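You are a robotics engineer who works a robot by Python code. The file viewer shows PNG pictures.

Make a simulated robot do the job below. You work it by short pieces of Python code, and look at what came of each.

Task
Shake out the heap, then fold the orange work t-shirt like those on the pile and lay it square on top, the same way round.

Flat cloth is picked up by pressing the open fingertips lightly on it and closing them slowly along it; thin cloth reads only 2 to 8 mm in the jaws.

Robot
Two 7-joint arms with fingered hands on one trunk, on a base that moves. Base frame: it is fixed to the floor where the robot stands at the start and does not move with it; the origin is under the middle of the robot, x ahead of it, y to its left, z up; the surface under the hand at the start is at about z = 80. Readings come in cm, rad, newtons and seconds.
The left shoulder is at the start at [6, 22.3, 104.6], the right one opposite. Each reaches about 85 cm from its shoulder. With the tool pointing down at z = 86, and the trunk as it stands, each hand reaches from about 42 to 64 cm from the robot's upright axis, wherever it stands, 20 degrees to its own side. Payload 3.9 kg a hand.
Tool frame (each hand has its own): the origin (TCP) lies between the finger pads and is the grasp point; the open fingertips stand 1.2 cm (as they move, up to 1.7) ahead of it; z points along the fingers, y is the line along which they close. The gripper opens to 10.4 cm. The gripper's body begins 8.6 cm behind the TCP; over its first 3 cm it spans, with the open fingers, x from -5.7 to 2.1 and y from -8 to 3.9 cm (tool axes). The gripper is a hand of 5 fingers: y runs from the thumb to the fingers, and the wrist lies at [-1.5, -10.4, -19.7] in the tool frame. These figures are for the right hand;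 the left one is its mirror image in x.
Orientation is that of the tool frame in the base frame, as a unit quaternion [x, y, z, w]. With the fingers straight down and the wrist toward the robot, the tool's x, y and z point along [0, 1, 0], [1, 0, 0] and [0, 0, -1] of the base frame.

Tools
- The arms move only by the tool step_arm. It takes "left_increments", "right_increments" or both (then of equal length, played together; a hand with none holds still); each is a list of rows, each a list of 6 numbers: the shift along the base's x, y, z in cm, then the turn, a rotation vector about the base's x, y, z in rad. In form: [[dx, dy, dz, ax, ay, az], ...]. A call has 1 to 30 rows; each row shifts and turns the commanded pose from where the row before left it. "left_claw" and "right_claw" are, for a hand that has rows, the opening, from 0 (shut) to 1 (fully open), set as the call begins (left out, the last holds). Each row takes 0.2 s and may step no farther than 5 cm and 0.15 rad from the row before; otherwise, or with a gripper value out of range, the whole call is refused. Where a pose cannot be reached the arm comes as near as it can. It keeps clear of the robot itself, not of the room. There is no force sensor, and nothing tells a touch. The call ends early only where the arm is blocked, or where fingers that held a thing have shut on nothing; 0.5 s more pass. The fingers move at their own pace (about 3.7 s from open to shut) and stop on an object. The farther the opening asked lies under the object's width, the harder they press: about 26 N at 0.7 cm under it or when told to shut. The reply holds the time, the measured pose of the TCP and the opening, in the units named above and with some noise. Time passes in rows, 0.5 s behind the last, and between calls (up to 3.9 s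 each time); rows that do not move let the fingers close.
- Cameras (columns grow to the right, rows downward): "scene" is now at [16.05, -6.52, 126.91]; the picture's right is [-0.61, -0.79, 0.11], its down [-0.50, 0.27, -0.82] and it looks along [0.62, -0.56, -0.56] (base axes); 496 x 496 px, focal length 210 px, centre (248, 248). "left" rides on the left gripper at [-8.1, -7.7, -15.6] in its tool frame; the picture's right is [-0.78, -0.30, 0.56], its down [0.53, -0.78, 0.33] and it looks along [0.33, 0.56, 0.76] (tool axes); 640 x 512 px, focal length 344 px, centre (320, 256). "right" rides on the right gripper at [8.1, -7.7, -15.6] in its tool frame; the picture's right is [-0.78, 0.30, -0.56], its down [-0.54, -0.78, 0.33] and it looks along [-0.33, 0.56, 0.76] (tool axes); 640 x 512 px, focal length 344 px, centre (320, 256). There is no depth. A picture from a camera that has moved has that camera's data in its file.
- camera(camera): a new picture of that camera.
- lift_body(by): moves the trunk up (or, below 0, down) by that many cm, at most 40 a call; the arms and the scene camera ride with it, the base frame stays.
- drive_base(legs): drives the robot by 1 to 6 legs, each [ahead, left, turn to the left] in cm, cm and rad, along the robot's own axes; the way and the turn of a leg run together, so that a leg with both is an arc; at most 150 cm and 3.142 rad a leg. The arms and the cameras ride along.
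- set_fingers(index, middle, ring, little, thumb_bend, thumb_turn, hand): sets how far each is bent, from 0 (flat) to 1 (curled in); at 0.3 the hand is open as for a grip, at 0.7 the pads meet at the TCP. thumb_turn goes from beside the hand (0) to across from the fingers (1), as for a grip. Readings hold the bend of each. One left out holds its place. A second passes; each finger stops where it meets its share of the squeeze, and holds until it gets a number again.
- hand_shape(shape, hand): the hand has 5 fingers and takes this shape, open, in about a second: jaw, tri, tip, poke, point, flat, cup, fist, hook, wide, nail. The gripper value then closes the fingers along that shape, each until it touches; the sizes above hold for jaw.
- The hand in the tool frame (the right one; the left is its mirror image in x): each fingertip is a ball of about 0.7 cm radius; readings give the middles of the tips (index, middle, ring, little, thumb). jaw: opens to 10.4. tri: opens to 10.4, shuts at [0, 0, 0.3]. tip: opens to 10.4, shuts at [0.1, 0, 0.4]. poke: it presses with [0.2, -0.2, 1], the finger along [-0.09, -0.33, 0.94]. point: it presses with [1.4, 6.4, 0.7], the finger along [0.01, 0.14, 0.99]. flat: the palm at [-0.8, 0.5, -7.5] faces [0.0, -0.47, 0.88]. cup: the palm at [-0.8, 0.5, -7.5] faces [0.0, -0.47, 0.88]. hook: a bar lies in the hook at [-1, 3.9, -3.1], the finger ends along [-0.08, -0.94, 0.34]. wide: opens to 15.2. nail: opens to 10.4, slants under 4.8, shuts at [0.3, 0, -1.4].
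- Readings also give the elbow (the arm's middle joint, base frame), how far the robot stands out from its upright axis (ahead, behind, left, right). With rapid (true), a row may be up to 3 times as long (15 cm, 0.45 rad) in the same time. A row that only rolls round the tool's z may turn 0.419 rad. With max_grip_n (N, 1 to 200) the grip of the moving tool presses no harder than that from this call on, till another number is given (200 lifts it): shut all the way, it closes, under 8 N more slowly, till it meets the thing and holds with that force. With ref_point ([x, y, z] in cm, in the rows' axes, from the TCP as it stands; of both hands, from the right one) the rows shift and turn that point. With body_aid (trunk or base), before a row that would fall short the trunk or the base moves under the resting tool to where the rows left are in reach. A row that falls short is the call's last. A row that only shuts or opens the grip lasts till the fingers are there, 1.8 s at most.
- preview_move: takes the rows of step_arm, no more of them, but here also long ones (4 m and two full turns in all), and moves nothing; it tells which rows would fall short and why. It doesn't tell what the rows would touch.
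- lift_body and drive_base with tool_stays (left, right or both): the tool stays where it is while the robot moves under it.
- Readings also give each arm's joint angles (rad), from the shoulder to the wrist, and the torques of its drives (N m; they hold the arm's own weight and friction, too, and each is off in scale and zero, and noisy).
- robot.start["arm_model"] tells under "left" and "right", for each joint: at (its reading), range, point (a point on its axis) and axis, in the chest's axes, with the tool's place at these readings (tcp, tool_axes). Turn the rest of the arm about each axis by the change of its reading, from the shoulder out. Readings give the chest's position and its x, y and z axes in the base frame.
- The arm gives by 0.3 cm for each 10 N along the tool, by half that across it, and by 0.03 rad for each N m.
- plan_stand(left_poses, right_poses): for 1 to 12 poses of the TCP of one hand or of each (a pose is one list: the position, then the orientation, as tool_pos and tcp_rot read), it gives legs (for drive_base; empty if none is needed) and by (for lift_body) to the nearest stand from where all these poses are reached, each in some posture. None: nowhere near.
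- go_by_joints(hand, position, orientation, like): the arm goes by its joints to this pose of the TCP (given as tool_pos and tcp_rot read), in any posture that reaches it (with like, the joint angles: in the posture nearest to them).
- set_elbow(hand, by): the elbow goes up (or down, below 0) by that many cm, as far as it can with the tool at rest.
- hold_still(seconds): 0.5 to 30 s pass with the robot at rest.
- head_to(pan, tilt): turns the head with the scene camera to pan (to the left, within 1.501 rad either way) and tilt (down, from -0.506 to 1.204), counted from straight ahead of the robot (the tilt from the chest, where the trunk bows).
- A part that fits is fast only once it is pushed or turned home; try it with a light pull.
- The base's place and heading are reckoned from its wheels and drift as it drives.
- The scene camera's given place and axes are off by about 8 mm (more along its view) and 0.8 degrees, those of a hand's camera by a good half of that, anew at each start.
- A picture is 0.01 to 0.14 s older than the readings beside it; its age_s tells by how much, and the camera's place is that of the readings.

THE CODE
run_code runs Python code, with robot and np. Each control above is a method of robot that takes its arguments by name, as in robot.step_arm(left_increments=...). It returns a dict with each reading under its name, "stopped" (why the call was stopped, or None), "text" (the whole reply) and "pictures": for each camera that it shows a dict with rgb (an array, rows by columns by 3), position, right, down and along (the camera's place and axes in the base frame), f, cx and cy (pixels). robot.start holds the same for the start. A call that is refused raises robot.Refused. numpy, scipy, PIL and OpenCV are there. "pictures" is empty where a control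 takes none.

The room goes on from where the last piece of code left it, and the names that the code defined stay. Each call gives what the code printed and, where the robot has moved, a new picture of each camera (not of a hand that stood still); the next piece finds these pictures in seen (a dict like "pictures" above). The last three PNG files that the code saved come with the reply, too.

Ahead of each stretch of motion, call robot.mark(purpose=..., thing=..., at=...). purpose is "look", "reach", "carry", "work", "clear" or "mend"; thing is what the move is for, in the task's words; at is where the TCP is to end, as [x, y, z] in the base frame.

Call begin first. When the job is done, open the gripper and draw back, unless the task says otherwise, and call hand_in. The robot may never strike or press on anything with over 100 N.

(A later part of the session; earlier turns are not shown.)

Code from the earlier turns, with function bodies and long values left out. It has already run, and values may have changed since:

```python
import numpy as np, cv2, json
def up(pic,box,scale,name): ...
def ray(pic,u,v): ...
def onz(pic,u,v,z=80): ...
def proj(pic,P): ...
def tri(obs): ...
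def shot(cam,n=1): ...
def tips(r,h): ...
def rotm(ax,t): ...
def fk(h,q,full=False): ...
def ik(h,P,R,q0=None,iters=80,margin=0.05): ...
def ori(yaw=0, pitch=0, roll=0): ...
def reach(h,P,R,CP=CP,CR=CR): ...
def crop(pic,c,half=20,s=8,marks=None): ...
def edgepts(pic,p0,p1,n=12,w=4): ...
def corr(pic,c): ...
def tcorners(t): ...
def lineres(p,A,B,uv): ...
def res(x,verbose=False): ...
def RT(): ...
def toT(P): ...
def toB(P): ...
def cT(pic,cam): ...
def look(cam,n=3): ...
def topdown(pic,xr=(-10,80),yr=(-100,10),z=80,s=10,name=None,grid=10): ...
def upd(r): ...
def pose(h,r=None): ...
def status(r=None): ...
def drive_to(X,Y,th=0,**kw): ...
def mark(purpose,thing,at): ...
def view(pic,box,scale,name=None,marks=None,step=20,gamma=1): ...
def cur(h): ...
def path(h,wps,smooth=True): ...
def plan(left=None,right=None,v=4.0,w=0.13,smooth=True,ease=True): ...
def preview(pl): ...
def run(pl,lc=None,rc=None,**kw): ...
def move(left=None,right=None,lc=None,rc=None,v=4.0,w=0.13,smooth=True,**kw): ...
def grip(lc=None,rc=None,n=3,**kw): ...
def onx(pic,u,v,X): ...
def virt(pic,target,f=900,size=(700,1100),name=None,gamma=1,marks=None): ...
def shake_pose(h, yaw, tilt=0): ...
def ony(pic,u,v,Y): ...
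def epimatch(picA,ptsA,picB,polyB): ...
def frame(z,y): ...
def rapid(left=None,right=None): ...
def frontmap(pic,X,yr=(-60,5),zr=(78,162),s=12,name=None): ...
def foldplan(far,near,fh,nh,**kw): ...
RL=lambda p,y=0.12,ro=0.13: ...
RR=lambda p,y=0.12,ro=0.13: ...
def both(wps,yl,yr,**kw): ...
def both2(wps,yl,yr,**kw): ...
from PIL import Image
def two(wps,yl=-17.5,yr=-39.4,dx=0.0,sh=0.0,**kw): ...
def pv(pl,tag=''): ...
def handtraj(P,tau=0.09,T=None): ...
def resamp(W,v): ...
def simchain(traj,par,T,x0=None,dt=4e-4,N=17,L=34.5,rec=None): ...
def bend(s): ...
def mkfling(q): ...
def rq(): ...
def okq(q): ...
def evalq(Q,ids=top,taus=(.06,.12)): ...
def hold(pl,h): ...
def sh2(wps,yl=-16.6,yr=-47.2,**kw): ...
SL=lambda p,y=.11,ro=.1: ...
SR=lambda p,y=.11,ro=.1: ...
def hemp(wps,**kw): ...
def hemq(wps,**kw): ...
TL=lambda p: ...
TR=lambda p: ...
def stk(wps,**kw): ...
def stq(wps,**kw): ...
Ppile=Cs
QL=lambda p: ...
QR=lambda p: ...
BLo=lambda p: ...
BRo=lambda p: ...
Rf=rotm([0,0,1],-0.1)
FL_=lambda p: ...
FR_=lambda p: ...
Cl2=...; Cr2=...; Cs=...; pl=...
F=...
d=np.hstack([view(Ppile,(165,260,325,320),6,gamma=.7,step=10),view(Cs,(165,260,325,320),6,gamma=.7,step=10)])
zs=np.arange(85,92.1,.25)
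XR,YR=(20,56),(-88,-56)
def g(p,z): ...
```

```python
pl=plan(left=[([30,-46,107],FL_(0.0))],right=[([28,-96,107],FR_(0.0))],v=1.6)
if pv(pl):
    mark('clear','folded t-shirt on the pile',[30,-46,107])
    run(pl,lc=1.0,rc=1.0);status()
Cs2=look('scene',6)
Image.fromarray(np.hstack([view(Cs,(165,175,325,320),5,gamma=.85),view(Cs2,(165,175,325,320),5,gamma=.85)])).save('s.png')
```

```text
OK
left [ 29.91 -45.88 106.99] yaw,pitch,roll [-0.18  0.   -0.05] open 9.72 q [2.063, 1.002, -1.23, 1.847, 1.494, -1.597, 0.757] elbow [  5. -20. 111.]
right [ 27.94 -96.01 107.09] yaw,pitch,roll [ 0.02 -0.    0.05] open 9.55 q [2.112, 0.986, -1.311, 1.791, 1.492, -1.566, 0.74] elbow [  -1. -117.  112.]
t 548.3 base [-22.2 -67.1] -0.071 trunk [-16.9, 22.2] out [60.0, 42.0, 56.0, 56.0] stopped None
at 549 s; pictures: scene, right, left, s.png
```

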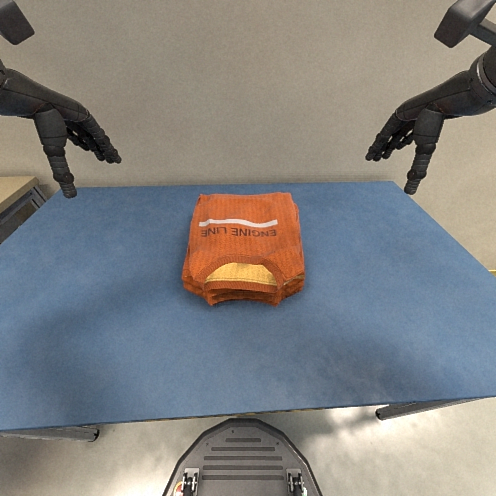

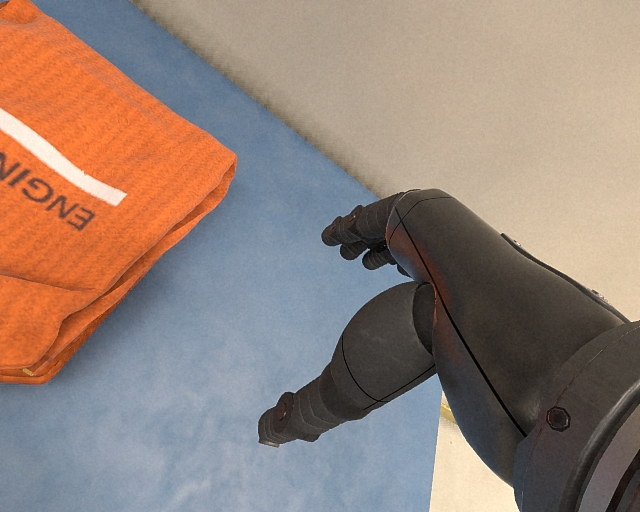

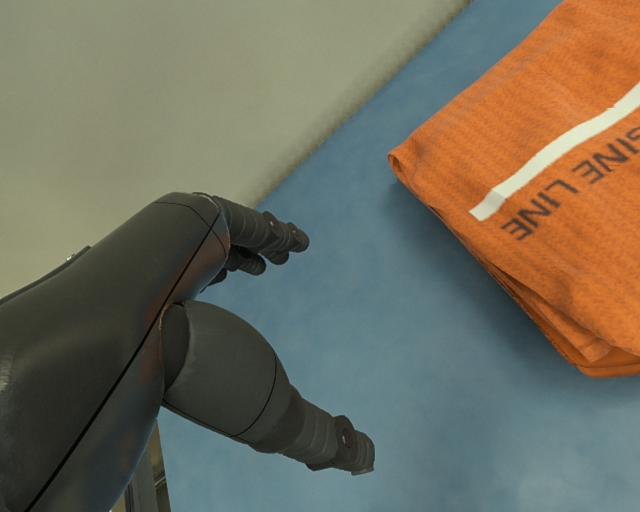

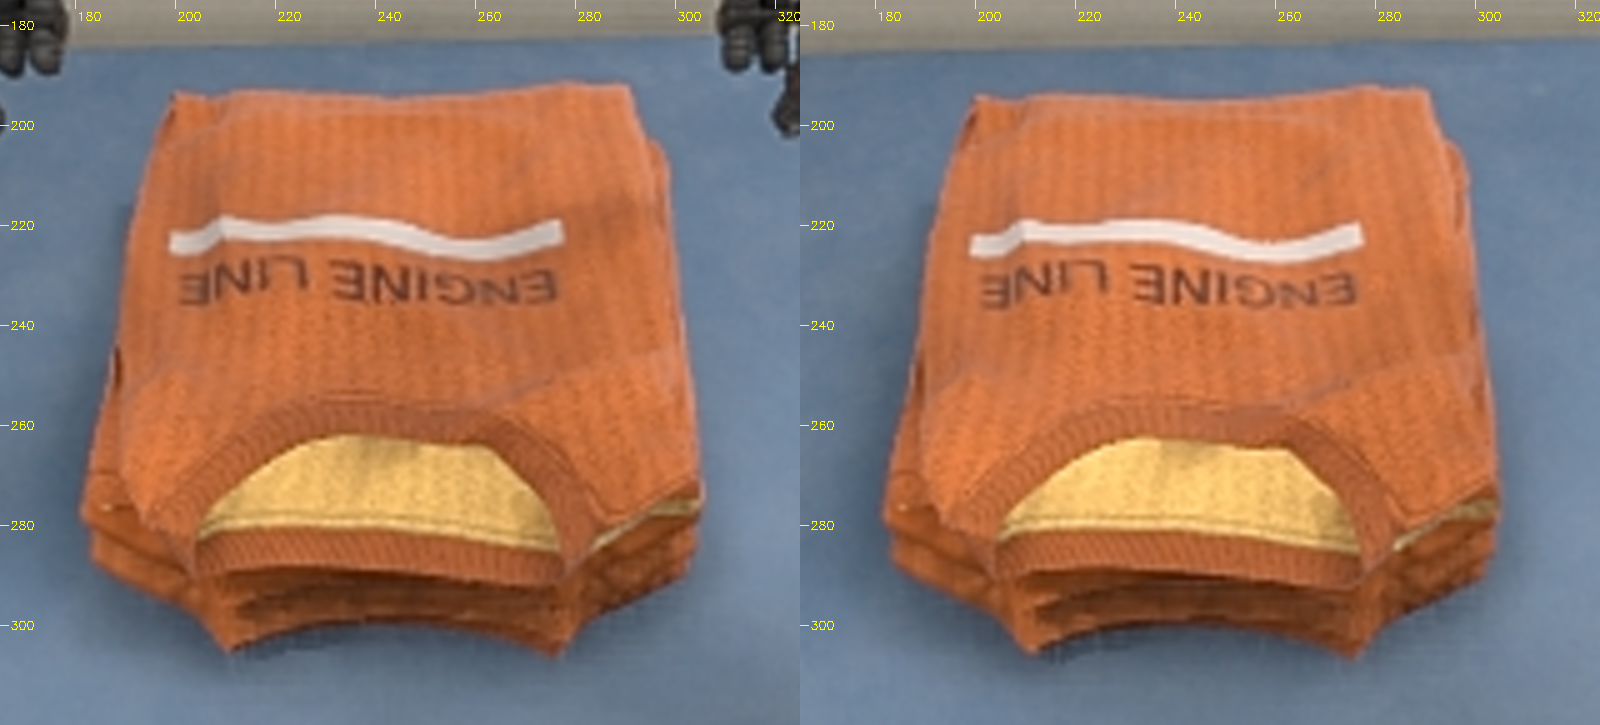

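Request:
hand_in()

```text
Handed in.
```

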